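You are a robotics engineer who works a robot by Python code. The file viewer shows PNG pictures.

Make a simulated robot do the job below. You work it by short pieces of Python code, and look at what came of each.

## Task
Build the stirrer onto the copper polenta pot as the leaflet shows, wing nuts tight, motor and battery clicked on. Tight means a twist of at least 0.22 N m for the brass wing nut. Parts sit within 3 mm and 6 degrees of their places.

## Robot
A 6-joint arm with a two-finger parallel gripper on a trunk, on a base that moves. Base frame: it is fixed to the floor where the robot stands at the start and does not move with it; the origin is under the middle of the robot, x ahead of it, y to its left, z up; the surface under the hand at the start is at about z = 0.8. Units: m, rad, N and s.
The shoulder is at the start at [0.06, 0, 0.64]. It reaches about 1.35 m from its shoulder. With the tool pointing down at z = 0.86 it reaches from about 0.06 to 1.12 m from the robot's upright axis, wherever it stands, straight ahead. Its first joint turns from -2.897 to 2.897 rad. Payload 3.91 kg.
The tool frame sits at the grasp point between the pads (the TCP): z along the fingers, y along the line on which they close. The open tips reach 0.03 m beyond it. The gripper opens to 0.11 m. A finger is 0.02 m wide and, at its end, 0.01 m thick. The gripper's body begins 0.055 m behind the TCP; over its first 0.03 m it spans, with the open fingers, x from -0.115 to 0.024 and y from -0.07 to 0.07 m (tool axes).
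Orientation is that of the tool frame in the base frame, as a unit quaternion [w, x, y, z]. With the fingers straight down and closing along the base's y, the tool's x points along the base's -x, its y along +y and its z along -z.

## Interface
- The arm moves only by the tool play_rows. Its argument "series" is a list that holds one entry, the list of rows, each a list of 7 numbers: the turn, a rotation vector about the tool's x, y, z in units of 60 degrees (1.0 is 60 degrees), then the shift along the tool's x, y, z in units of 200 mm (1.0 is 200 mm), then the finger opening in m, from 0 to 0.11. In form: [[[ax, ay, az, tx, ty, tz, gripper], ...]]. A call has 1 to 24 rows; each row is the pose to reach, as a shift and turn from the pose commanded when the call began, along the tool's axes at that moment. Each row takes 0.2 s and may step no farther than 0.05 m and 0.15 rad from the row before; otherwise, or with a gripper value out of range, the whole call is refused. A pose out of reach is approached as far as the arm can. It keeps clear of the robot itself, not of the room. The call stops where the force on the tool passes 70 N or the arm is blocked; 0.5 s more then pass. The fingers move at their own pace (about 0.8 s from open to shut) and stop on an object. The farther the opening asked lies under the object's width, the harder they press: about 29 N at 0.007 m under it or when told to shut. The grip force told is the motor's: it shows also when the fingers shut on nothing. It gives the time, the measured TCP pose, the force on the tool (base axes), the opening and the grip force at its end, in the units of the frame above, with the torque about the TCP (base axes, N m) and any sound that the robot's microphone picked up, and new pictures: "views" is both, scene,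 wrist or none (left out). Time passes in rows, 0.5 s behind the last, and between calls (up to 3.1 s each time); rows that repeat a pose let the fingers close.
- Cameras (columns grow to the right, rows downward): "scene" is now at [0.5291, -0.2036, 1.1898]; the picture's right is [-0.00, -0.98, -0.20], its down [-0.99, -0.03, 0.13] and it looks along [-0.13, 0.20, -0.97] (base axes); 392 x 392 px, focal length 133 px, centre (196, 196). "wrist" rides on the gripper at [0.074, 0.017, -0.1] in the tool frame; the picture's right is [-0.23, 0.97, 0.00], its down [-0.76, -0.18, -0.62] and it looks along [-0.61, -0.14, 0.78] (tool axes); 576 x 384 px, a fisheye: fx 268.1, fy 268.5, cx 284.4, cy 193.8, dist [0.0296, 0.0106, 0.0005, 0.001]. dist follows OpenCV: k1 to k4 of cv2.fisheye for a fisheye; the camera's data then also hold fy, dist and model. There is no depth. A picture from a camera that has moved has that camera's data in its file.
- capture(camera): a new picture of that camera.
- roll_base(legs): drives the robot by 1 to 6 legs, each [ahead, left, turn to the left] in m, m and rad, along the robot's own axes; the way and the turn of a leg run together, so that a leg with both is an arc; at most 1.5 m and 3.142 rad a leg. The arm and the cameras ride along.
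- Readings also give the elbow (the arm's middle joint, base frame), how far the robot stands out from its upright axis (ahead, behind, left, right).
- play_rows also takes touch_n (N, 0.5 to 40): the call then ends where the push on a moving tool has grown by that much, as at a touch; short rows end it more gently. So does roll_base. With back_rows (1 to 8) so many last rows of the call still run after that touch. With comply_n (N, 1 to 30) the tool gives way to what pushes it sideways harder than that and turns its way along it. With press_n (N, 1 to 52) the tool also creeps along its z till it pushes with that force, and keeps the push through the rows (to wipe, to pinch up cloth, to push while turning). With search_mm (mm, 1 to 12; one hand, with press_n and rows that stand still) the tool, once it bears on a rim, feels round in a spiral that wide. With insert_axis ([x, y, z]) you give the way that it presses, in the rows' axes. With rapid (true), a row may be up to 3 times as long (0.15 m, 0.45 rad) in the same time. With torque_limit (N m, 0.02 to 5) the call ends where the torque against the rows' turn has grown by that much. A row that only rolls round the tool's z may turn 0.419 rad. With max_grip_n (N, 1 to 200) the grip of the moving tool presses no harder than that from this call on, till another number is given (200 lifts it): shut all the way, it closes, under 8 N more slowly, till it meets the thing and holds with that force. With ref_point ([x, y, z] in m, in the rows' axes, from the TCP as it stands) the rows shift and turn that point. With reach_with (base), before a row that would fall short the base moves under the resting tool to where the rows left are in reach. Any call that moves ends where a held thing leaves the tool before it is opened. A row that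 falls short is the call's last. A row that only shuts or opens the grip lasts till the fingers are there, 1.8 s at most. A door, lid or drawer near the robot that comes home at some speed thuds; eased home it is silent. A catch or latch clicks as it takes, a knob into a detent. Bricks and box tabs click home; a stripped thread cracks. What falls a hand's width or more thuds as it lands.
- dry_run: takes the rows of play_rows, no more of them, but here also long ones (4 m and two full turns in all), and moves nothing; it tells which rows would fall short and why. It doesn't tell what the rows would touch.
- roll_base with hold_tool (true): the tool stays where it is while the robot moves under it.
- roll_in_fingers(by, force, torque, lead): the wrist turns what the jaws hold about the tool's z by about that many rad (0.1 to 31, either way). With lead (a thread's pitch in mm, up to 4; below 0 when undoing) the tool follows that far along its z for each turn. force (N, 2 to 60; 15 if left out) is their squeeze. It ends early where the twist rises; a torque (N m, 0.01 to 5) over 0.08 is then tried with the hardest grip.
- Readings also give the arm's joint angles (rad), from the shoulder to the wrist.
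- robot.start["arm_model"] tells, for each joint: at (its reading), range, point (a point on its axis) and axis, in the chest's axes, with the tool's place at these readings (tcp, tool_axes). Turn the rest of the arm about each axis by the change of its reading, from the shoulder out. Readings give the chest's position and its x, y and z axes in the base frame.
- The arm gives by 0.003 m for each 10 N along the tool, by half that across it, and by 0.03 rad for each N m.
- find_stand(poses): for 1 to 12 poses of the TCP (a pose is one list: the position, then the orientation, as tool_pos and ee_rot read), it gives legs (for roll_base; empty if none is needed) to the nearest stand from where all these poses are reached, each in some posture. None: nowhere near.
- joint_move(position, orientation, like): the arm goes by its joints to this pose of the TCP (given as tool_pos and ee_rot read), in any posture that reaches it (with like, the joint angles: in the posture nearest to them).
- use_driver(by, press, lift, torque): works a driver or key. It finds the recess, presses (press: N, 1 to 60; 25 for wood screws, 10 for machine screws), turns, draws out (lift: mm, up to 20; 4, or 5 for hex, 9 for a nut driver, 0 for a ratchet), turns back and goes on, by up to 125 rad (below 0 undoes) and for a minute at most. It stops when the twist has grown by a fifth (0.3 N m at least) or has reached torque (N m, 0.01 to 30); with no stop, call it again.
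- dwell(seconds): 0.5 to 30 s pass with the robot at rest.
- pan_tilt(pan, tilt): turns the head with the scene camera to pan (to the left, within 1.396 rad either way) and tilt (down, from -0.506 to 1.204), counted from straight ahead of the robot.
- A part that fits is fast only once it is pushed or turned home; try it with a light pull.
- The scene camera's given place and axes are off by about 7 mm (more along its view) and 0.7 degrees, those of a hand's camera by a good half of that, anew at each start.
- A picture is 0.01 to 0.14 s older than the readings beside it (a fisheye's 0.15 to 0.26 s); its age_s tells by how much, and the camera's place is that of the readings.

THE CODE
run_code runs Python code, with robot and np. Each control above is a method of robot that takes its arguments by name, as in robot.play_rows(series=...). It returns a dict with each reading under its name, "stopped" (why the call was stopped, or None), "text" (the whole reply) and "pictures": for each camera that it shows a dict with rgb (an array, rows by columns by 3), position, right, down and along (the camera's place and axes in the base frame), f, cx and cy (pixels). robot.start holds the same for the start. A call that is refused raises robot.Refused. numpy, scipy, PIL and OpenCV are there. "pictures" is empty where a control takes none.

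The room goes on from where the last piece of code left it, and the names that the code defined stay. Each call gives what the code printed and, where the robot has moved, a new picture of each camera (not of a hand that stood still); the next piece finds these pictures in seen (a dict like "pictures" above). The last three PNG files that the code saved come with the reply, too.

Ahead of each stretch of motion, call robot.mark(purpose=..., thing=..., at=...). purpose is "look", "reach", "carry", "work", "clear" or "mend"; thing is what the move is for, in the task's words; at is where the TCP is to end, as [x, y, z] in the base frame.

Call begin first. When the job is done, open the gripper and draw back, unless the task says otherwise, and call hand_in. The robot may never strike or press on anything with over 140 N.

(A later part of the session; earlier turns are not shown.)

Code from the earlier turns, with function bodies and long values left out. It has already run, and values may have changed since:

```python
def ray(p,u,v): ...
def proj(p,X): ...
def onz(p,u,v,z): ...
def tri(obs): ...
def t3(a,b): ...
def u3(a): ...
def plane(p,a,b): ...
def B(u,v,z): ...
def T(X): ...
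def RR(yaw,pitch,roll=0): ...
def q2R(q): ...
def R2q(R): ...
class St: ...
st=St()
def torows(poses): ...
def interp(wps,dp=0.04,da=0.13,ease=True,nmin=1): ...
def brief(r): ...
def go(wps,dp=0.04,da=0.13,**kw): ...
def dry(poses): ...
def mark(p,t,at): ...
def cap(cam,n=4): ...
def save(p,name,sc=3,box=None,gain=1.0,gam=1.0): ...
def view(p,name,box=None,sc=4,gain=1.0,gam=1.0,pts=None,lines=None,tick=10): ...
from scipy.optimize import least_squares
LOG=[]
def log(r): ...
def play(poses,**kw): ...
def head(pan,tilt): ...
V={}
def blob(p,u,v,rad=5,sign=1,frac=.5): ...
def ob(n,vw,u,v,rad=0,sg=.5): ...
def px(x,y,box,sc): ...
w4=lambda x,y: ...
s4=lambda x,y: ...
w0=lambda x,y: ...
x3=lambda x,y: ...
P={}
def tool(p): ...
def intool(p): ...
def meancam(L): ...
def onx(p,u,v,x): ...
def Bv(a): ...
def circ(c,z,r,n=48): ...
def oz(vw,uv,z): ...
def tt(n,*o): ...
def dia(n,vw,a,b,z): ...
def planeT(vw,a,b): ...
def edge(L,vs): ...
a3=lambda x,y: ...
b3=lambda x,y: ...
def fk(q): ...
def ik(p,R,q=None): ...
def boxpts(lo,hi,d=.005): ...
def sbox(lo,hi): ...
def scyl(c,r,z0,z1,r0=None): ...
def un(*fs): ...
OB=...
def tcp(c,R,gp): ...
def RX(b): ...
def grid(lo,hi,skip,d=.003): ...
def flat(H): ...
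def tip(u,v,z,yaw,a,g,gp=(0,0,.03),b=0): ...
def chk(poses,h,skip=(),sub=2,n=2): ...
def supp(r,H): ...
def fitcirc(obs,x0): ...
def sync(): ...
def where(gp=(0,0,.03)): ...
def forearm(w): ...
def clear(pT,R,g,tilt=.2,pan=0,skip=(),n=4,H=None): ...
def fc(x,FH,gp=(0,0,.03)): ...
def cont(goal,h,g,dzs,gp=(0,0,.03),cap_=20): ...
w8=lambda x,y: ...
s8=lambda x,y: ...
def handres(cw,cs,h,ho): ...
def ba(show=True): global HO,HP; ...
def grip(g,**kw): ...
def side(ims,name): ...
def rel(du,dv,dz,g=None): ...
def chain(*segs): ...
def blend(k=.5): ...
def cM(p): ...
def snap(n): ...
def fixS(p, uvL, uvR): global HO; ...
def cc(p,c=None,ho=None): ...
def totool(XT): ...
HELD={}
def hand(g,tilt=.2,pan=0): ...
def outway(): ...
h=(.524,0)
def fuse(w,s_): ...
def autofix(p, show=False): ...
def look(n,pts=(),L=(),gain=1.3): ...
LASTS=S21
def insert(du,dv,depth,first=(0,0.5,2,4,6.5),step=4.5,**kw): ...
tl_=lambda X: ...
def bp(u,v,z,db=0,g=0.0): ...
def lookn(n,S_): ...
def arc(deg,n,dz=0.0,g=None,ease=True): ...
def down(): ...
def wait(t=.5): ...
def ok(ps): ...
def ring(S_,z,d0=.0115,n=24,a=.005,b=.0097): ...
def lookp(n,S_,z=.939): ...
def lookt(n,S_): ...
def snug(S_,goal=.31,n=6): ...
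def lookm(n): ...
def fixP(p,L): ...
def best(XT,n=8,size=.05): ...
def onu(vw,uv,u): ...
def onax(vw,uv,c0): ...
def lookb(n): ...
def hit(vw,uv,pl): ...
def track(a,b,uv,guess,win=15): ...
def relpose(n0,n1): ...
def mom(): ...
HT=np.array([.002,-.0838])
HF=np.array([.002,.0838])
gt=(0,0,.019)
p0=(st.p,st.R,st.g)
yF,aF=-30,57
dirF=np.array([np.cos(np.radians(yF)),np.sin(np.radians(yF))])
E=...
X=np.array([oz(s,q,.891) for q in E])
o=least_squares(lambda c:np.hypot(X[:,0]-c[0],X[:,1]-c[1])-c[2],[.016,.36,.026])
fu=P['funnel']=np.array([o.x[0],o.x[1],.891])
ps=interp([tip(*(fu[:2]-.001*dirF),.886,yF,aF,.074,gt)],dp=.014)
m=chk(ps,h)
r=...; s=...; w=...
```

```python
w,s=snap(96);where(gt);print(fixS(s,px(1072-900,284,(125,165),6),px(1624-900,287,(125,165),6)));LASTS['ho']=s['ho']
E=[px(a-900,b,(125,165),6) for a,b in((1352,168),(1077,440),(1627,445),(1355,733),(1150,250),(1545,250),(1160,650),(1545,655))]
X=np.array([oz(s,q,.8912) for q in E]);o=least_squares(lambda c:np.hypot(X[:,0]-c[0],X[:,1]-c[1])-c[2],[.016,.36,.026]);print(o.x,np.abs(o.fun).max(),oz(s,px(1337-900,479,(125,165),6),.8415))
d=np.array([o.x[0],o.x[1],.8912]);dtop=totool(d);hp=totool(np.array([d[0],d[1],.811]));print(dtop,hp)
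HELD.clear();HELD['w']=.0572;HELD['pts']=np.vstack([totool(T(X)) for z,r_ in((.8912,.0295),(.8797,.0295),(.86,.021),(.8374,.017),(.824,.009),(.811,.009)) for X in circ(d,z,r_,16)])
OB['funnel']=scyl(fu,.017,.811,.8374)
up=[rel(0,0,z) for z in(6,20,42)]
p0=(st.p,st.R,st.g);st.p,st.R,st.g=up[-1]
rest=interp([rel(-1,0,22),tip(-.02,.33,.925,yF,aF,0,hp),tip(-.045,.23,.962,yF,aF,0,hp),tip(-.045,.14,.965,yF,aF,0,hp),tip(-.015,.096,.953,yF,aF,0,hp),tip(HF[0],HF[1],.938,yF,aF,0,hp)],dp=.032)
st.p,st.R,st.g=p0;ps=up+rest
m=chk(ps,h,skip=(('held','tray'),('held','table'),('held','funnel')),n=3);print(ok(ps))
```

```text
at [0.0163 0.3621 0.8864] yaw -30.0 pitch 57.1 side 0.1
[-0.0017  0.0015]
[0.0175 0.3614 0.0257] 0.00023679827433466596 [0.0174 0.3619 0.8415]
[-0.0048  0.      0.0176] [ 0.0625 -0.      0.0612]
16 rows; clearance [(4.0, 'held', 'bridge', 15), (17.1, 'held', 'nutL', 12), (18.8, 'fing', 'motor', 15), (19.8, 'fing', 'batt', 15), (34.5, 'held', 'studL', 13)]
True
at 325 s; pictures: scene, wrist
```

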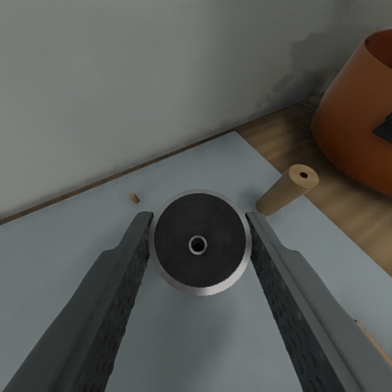

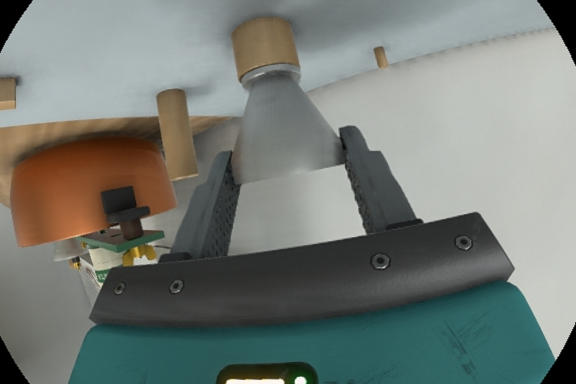

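```python
mark('carry','funnel',ps[-1][0]);r=play(ps);wait();w,s=snap(97);c=where(hp);s['ho']=LASTS['ho']
dt=T(np.array(st.r['tool_pos'])+q2R(st.r['ee_rot'])@dtop);print(dt)
L=[Bv(np.array([c,dt])),circ(HF,.934,.0097),circ(c,c[2],.0085),circ(dt,dt[2],.0257)]
side([view(cc(w),'a.png',(200,0,360,190),5,lines=L,tick=20),view(cc(s),'a.png',(110,160,290,320),6,lines=L[3:],tick=20)],'a.png')
```

```text
t 329.0 T [-0.0131  0.0908  1.022 ] F(T) [ 0.7864 -0.1779 -0.3   ] tq [0.0, 0.02, -0.05] w 0.0571 gf 14.0 q [-0.002, -0.466, 0.0, 2.224, -0.96, 0.846, 1.29] stopped None
  > joints allow a turn about the tool's z of: [1.571, -4.189]
at [0.0013 0.0819 0.9365] yaw -30.2 pitch 57.0 side 0.0
[0.0014 0.0819 1.0167]
at 329 s; pictures: scene, wrist, a.png
```

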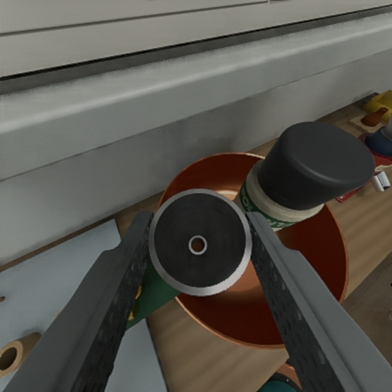

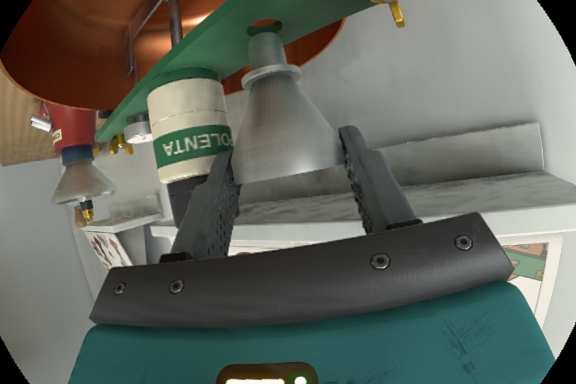

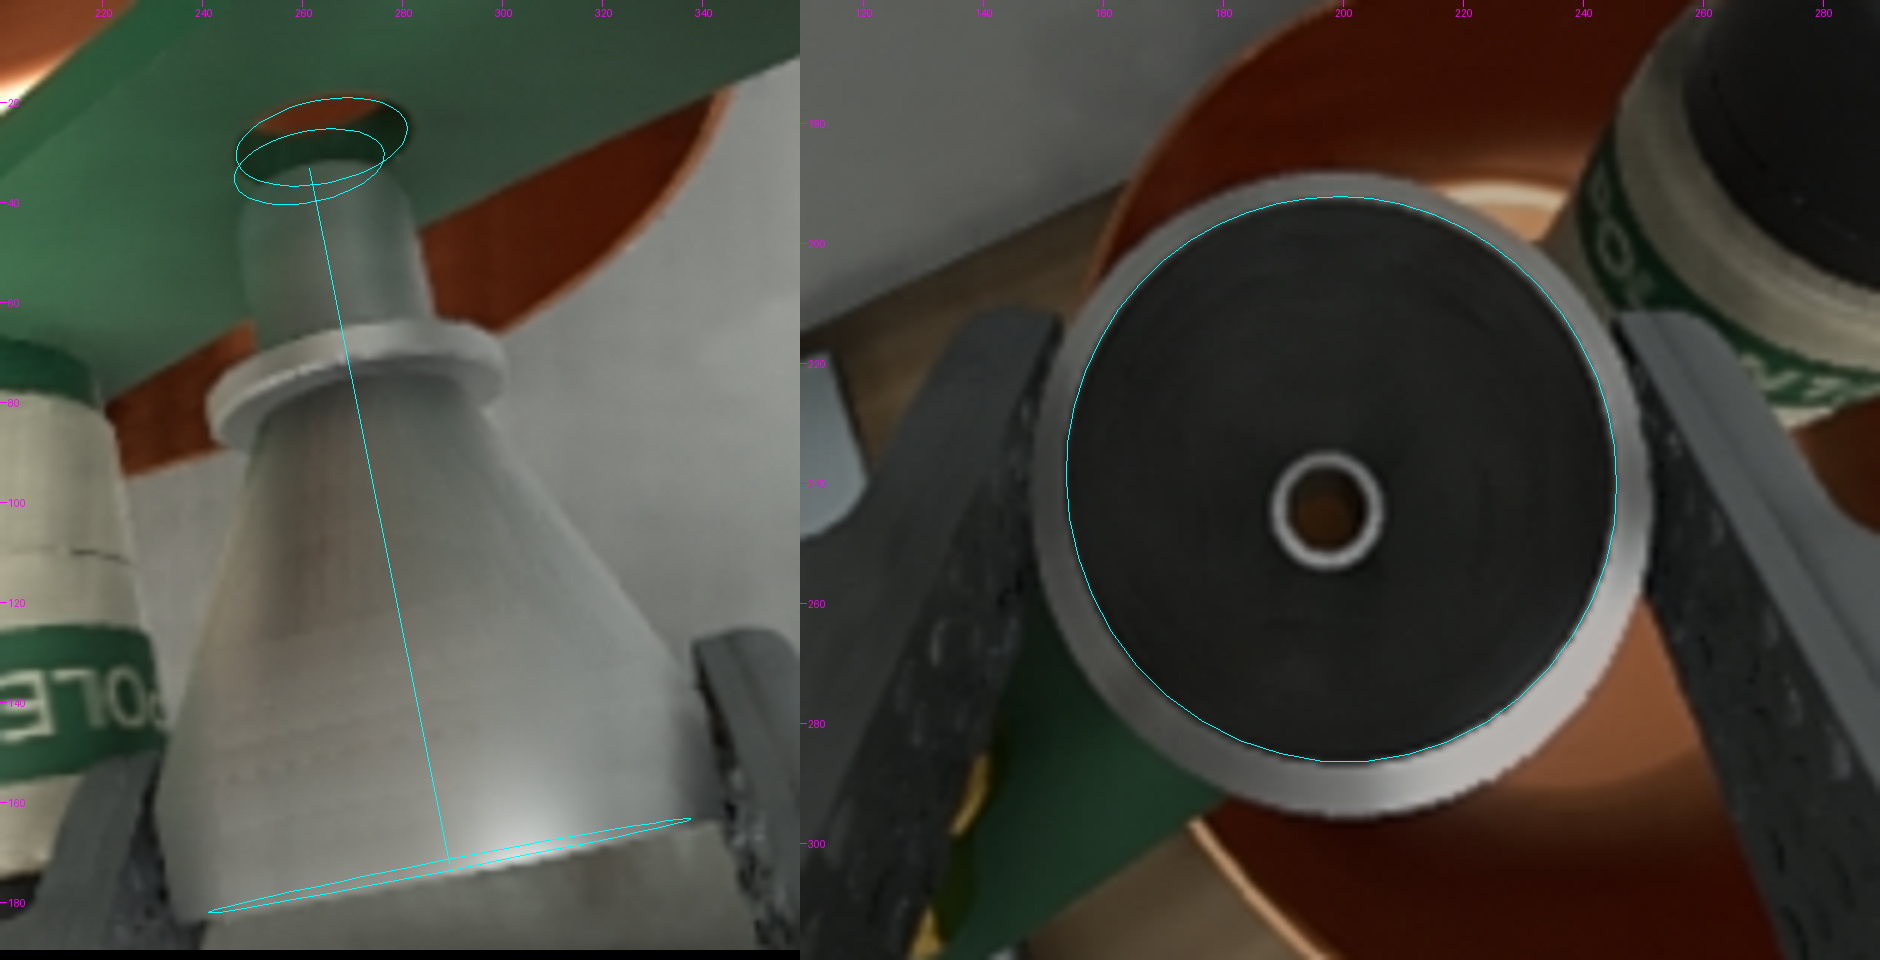

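```python
bS=(110,160)
print(fixS(s,px(1062-800,314,bS,6),px(1614-800,317,bS,6)))
print([oz(s,px(a-800,b,bS,6),.934) for a,b in((1130,855),(1200,813),(1050,905))])
L=[circ((.0019,.0002),1.037,.025)]+[Bv(np.array([[-.0258,.17,.934],[-.0258,-.1,.934]]))]
view(cc(s),'a.png',(100,100,392,350),4.5,lines=L,gain=1.6,tick=20)
```

```text
[-0.0017  0.0015]
[array([-0.0246,  0.1332,  0.934 ]), array([-0.0254,  0.1212,  0.934 ]), array([-0.024 ,  0.1465,  0.934 ])]
at 329 s; pictures: a.png
```

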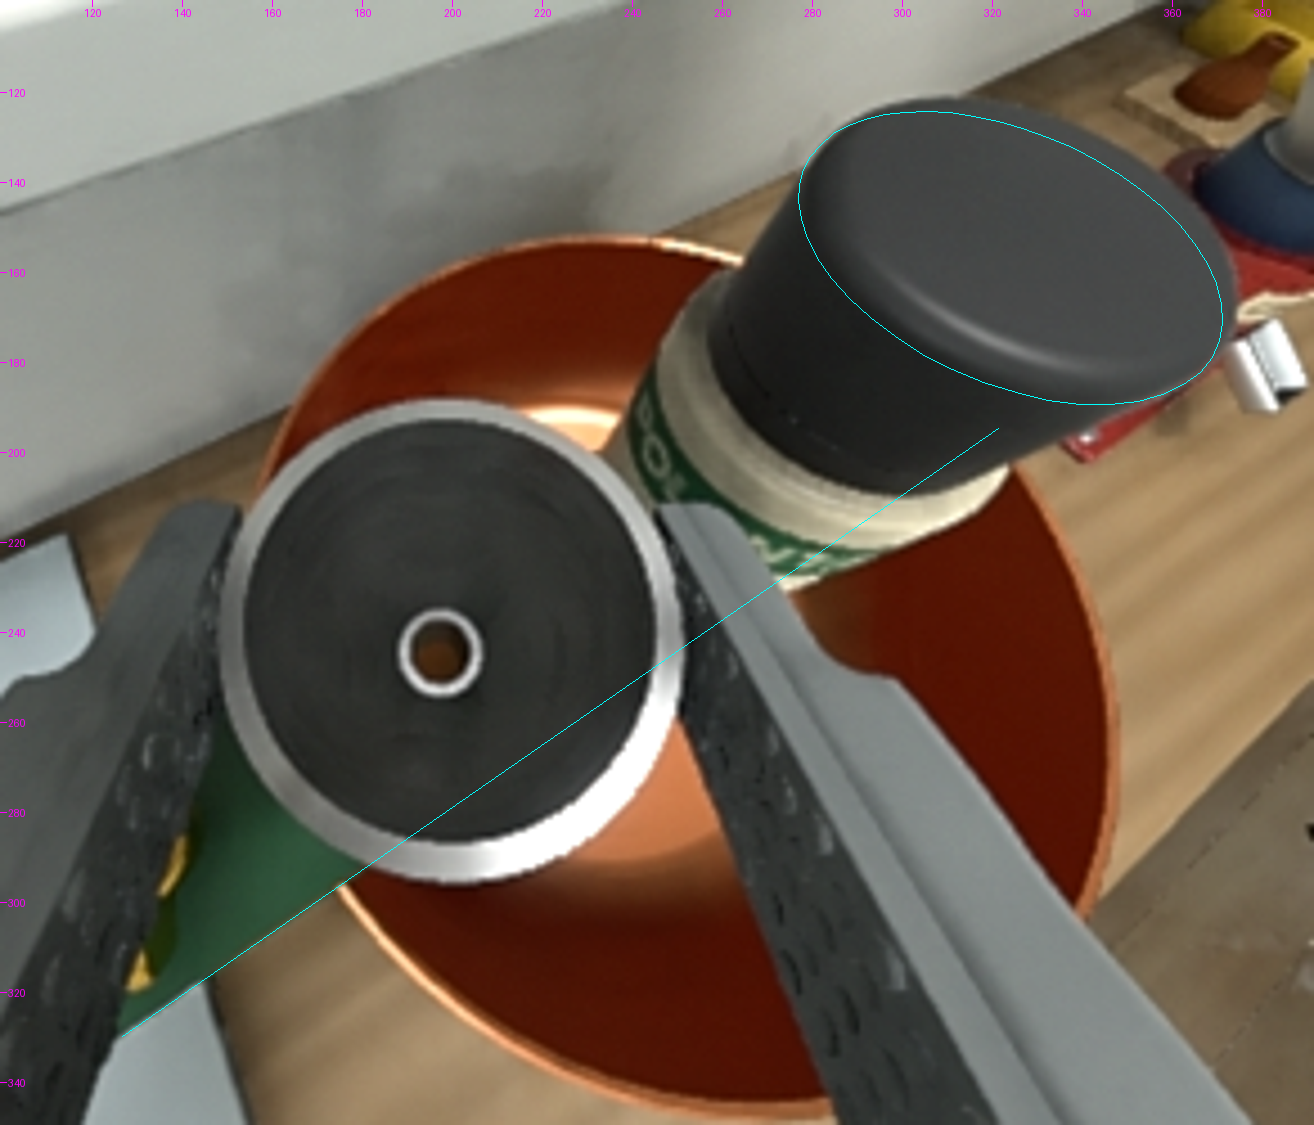

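```python
mark('carry','funnel',rel(.7,1.7,-29)[0])
r=insert(.7,1.7,31,first=(.5,2,4.5,7,9.5),step=4.5,touch_n=3);w,s=snap(98);x=where(dtop);print('collar z',x[2]-.0538)
view(cc(w),'a.png',(100,0,440,200),4,tick=0).rotate(180).save('a.png')
```

```text
t 332.3 T [-0.0111  0.0929  0.9941] F(T) [-0.0128 -3.0364  0.    ] tq [-0.13, 0.07, -0.04] w 0.0571 gf 14.1 q [-0.01, -0.454, 0.0, 2.269, -1.012, 0.824, 1.363] stopped stopped in row 10: the force on the tool changed by as much as was asked; the commanded pose now lies on the row's line, as far along as the tool got
  > joints allow a turn about the tool's z of: [1.571, -4.363]
  > stopped in row 10: the force on the tool changed by as much as was asked; the commanded pose now lies on the row's line, as far along as the tool got
at [0.0034 0.0845 0.988 ] yaw -29.8 pitch 57.1 side -0.2
collar z 0.9342133843404083
at 332 s; pictures: scene, wrist, a.png
```

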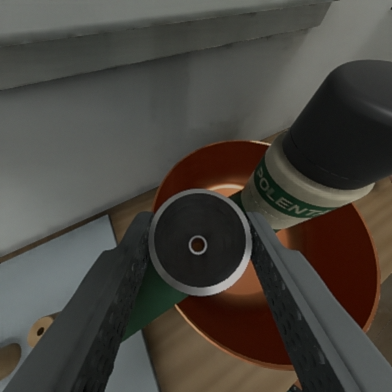

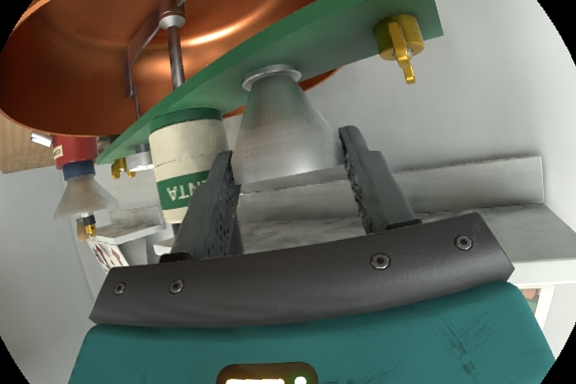

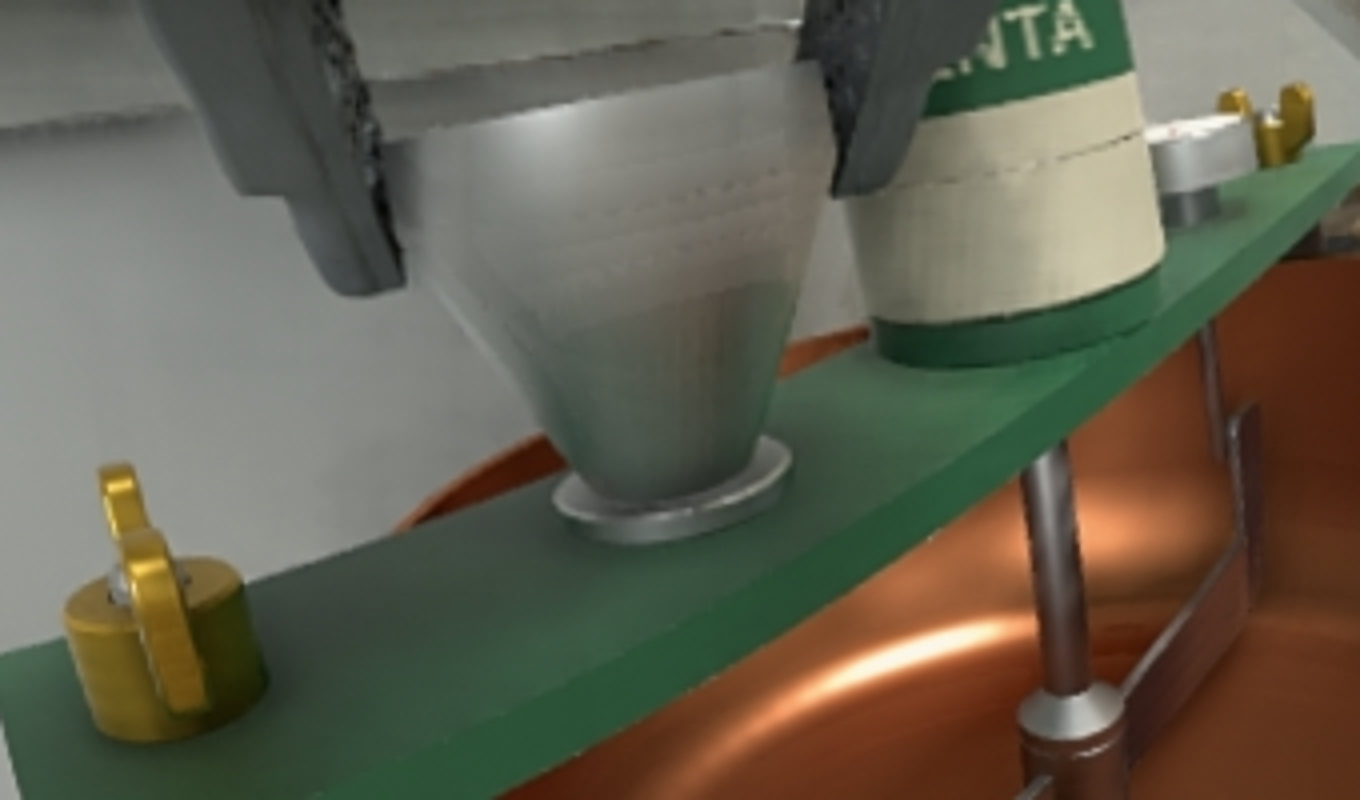

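```python
HELD.clear();OB['funnelB']=un(scyl(x,.0293,.976,.988),scyl(x,.024,.955,.976),scyl(x,.017,.934,.955))
p0=(st.p,st.R,st.g);st.g=.068;g_=T(st.p+st.R@np.array(gt))
ps=interp([tip(*(g_[:2]-.05*dirF),1.018,yF,aF,.068,gt),tip(-.17,.13,1.08,-22,64,.09,gt)],dp=.032)
m=chk([(st.p,st.R,.068)]+ps,h,n=3);st.p,st.R,st.g=p0
if m>2.5 and ok(ps):
    mark('clear','funnel',ps[-1][0]);r=grip(.068)
    if r['width']>.065:
        r=play(ps);print(r['text'][-200:])
```

```text
9 rows; clearance [(4.7, 'fing', 'funnelB', 0), (11.3, 'fing', 'motor', 0), (19.8, 'fing', 'nutL', 0), (53.7, 'fing', 'studL', 3), (87.8, 'fing', 'batt', 4)]
t 332.9 T [-0.0121  0.0937  0.9937] F(T) [ 0.2047 -0.6694  0.    ] tq [0.04, 0.0, 0.0] w 0.0682 gf 0.0 q [-0.01, -0.456, 0.0, 2.271, -1.009, 0.82, 1.368] stopped None
  > mean force: [-0.01, -0.88, 0.08]
  > joints allow a turn about the tool's z of: [1.571, -4.363]
t 335.1 T [-0.1873  0.133   1.0884] F(T) [ 0.1779  0.7864 -0.4   ] tq [0.01, -0.03, 0.01] w 0.0882 gf 0.0 q [-0.525, -0.768, 0.0, 2.278, -1.068, 1.269, 1.351] stopped None
  > joints allow a turn about the tool's z of: [1.571, -4.363]

stands out: [0.404, 0.367, 0.305, 0.305]
chest position: [0.0602, -0.0001, 0.6392]
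chest axes: [[1.0, -0.0001, 0.0003], [0.0001, 1.0, 0.0008], [-0.0003, -0.0008, 1.0]]
head pan, tilt: [-0.002, 0.524]
at 335 s; pictures: scene, wrist
```

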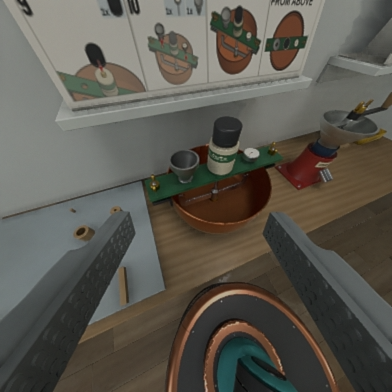

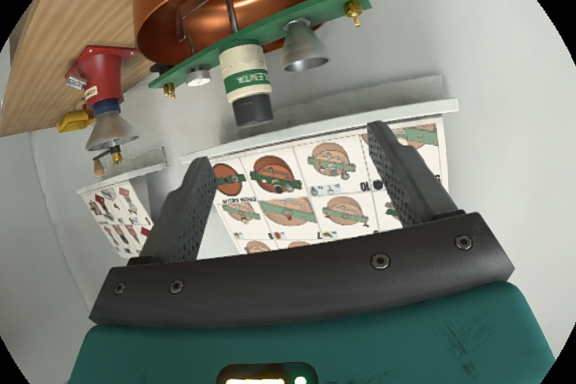

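```python
w,s=snap(99);s['ho']=LASTS['ho']
L=[circ(HF,.988,.0293),circ(HT,.9557,.01875),circ((.0019,.0002),1.038,.025)]
view(cc(w),'a.png',(120,0,400,140),5.5,tick=0,lines=L).rotate(180).save('a.png')
view(cc(s),'b.png',(120,0,330,250),5,tick=0,gain=1.3)
```

```text
at 335 s; pictures: a.png, b.png
```

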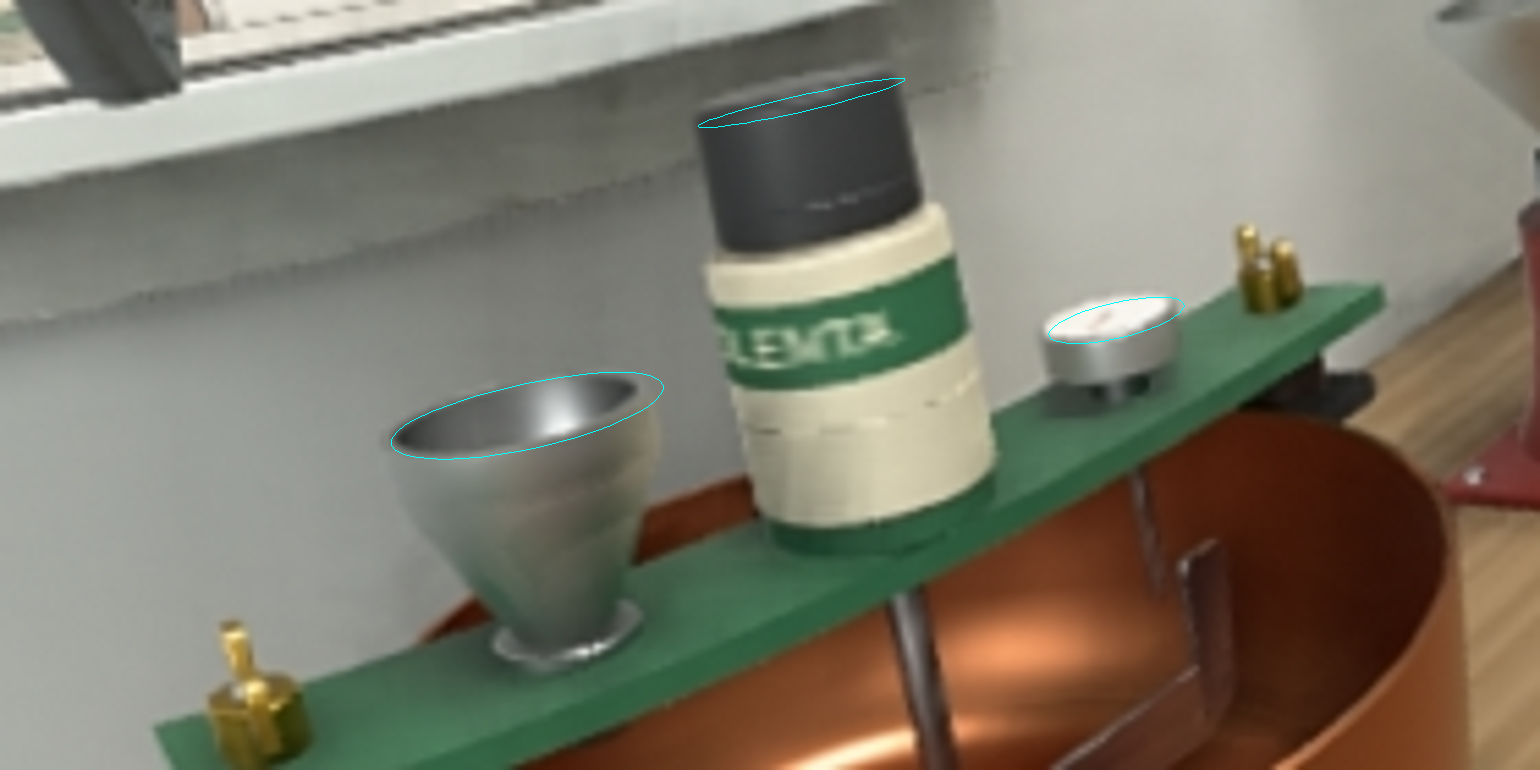

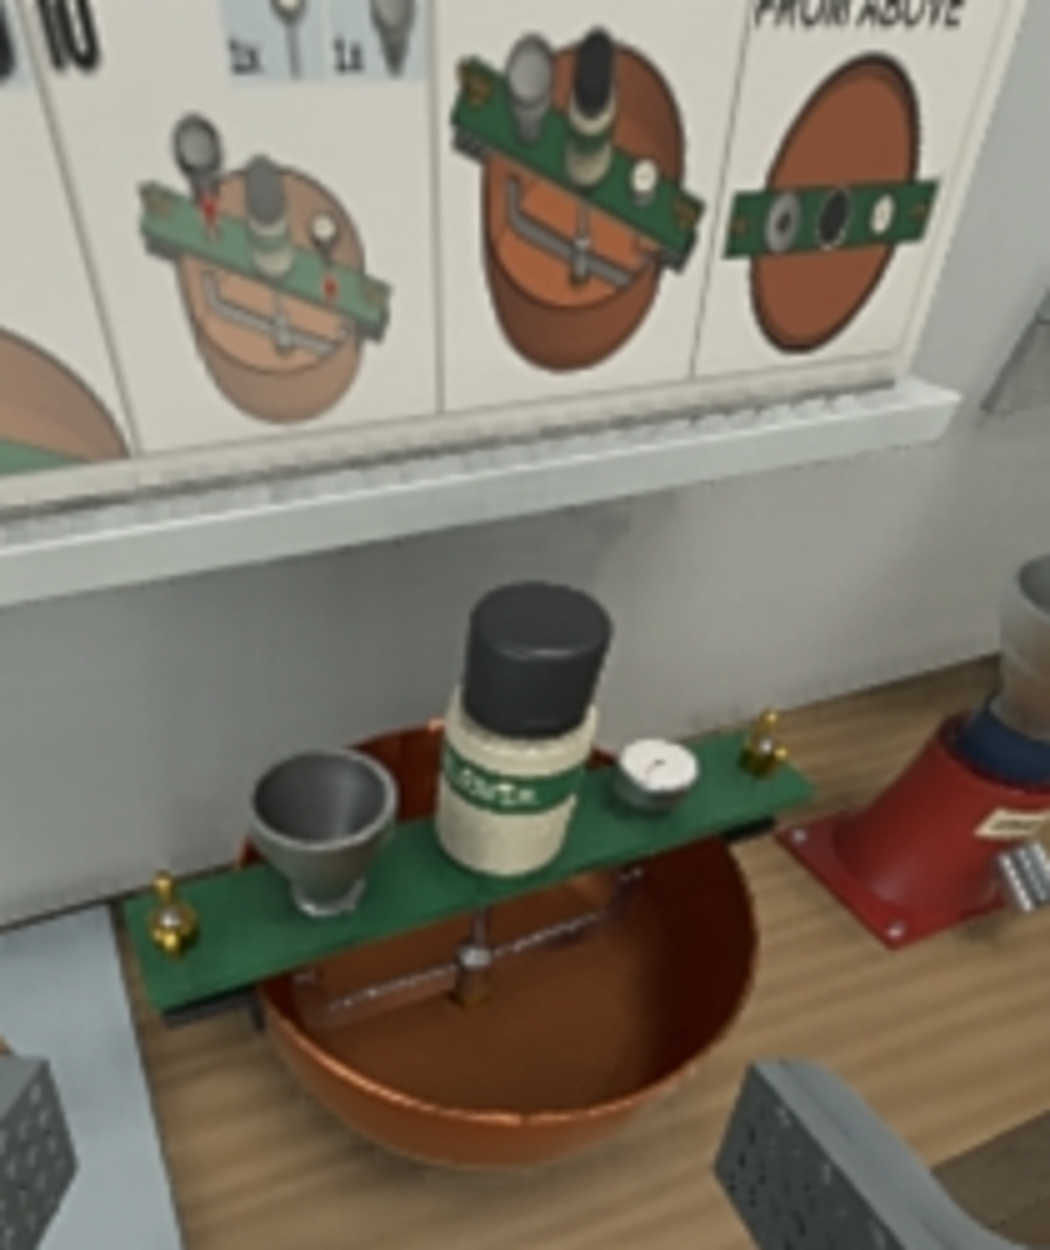

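```python
print([(l['time_s'],l.get('heard')) for l in LOG if l.get('heard')])
print([(k,V[k]['r']['time_s'],V[k]['r'].get('heard')) for k in V if k[0]=='W' and k[1:].isdigit() and int(k[1:])>=85])
```

```text
[(29.9, 'thud'), (270.9, 'snap'), (275.3, 'pop'), (279.1, 'snap'), (293.3, 'snap'), (294.4, 'pop'), (298.2, 'snap')]
[('W85', 298.2, 'snap'), ('W86', 299.5, None), ('W87', 300.6, None), ('W88', 301.6, None), ('W89', 305.3, None), ('W90', 307.6, None), ('W91', 307.6, None), ('W92', 312.7, None), ('W93', 317.4, None), ('W94', 322.9, None), ('W95', 325.3, None), ('W96', 325.3, None), ('W97', 329.5, None), ('W98', 332.3, None), ('W99', 335.1, None)]
at 335 s; pictures: none, as the robot has not moved
```

Request:
hand_in()

```text
Handed in.
```

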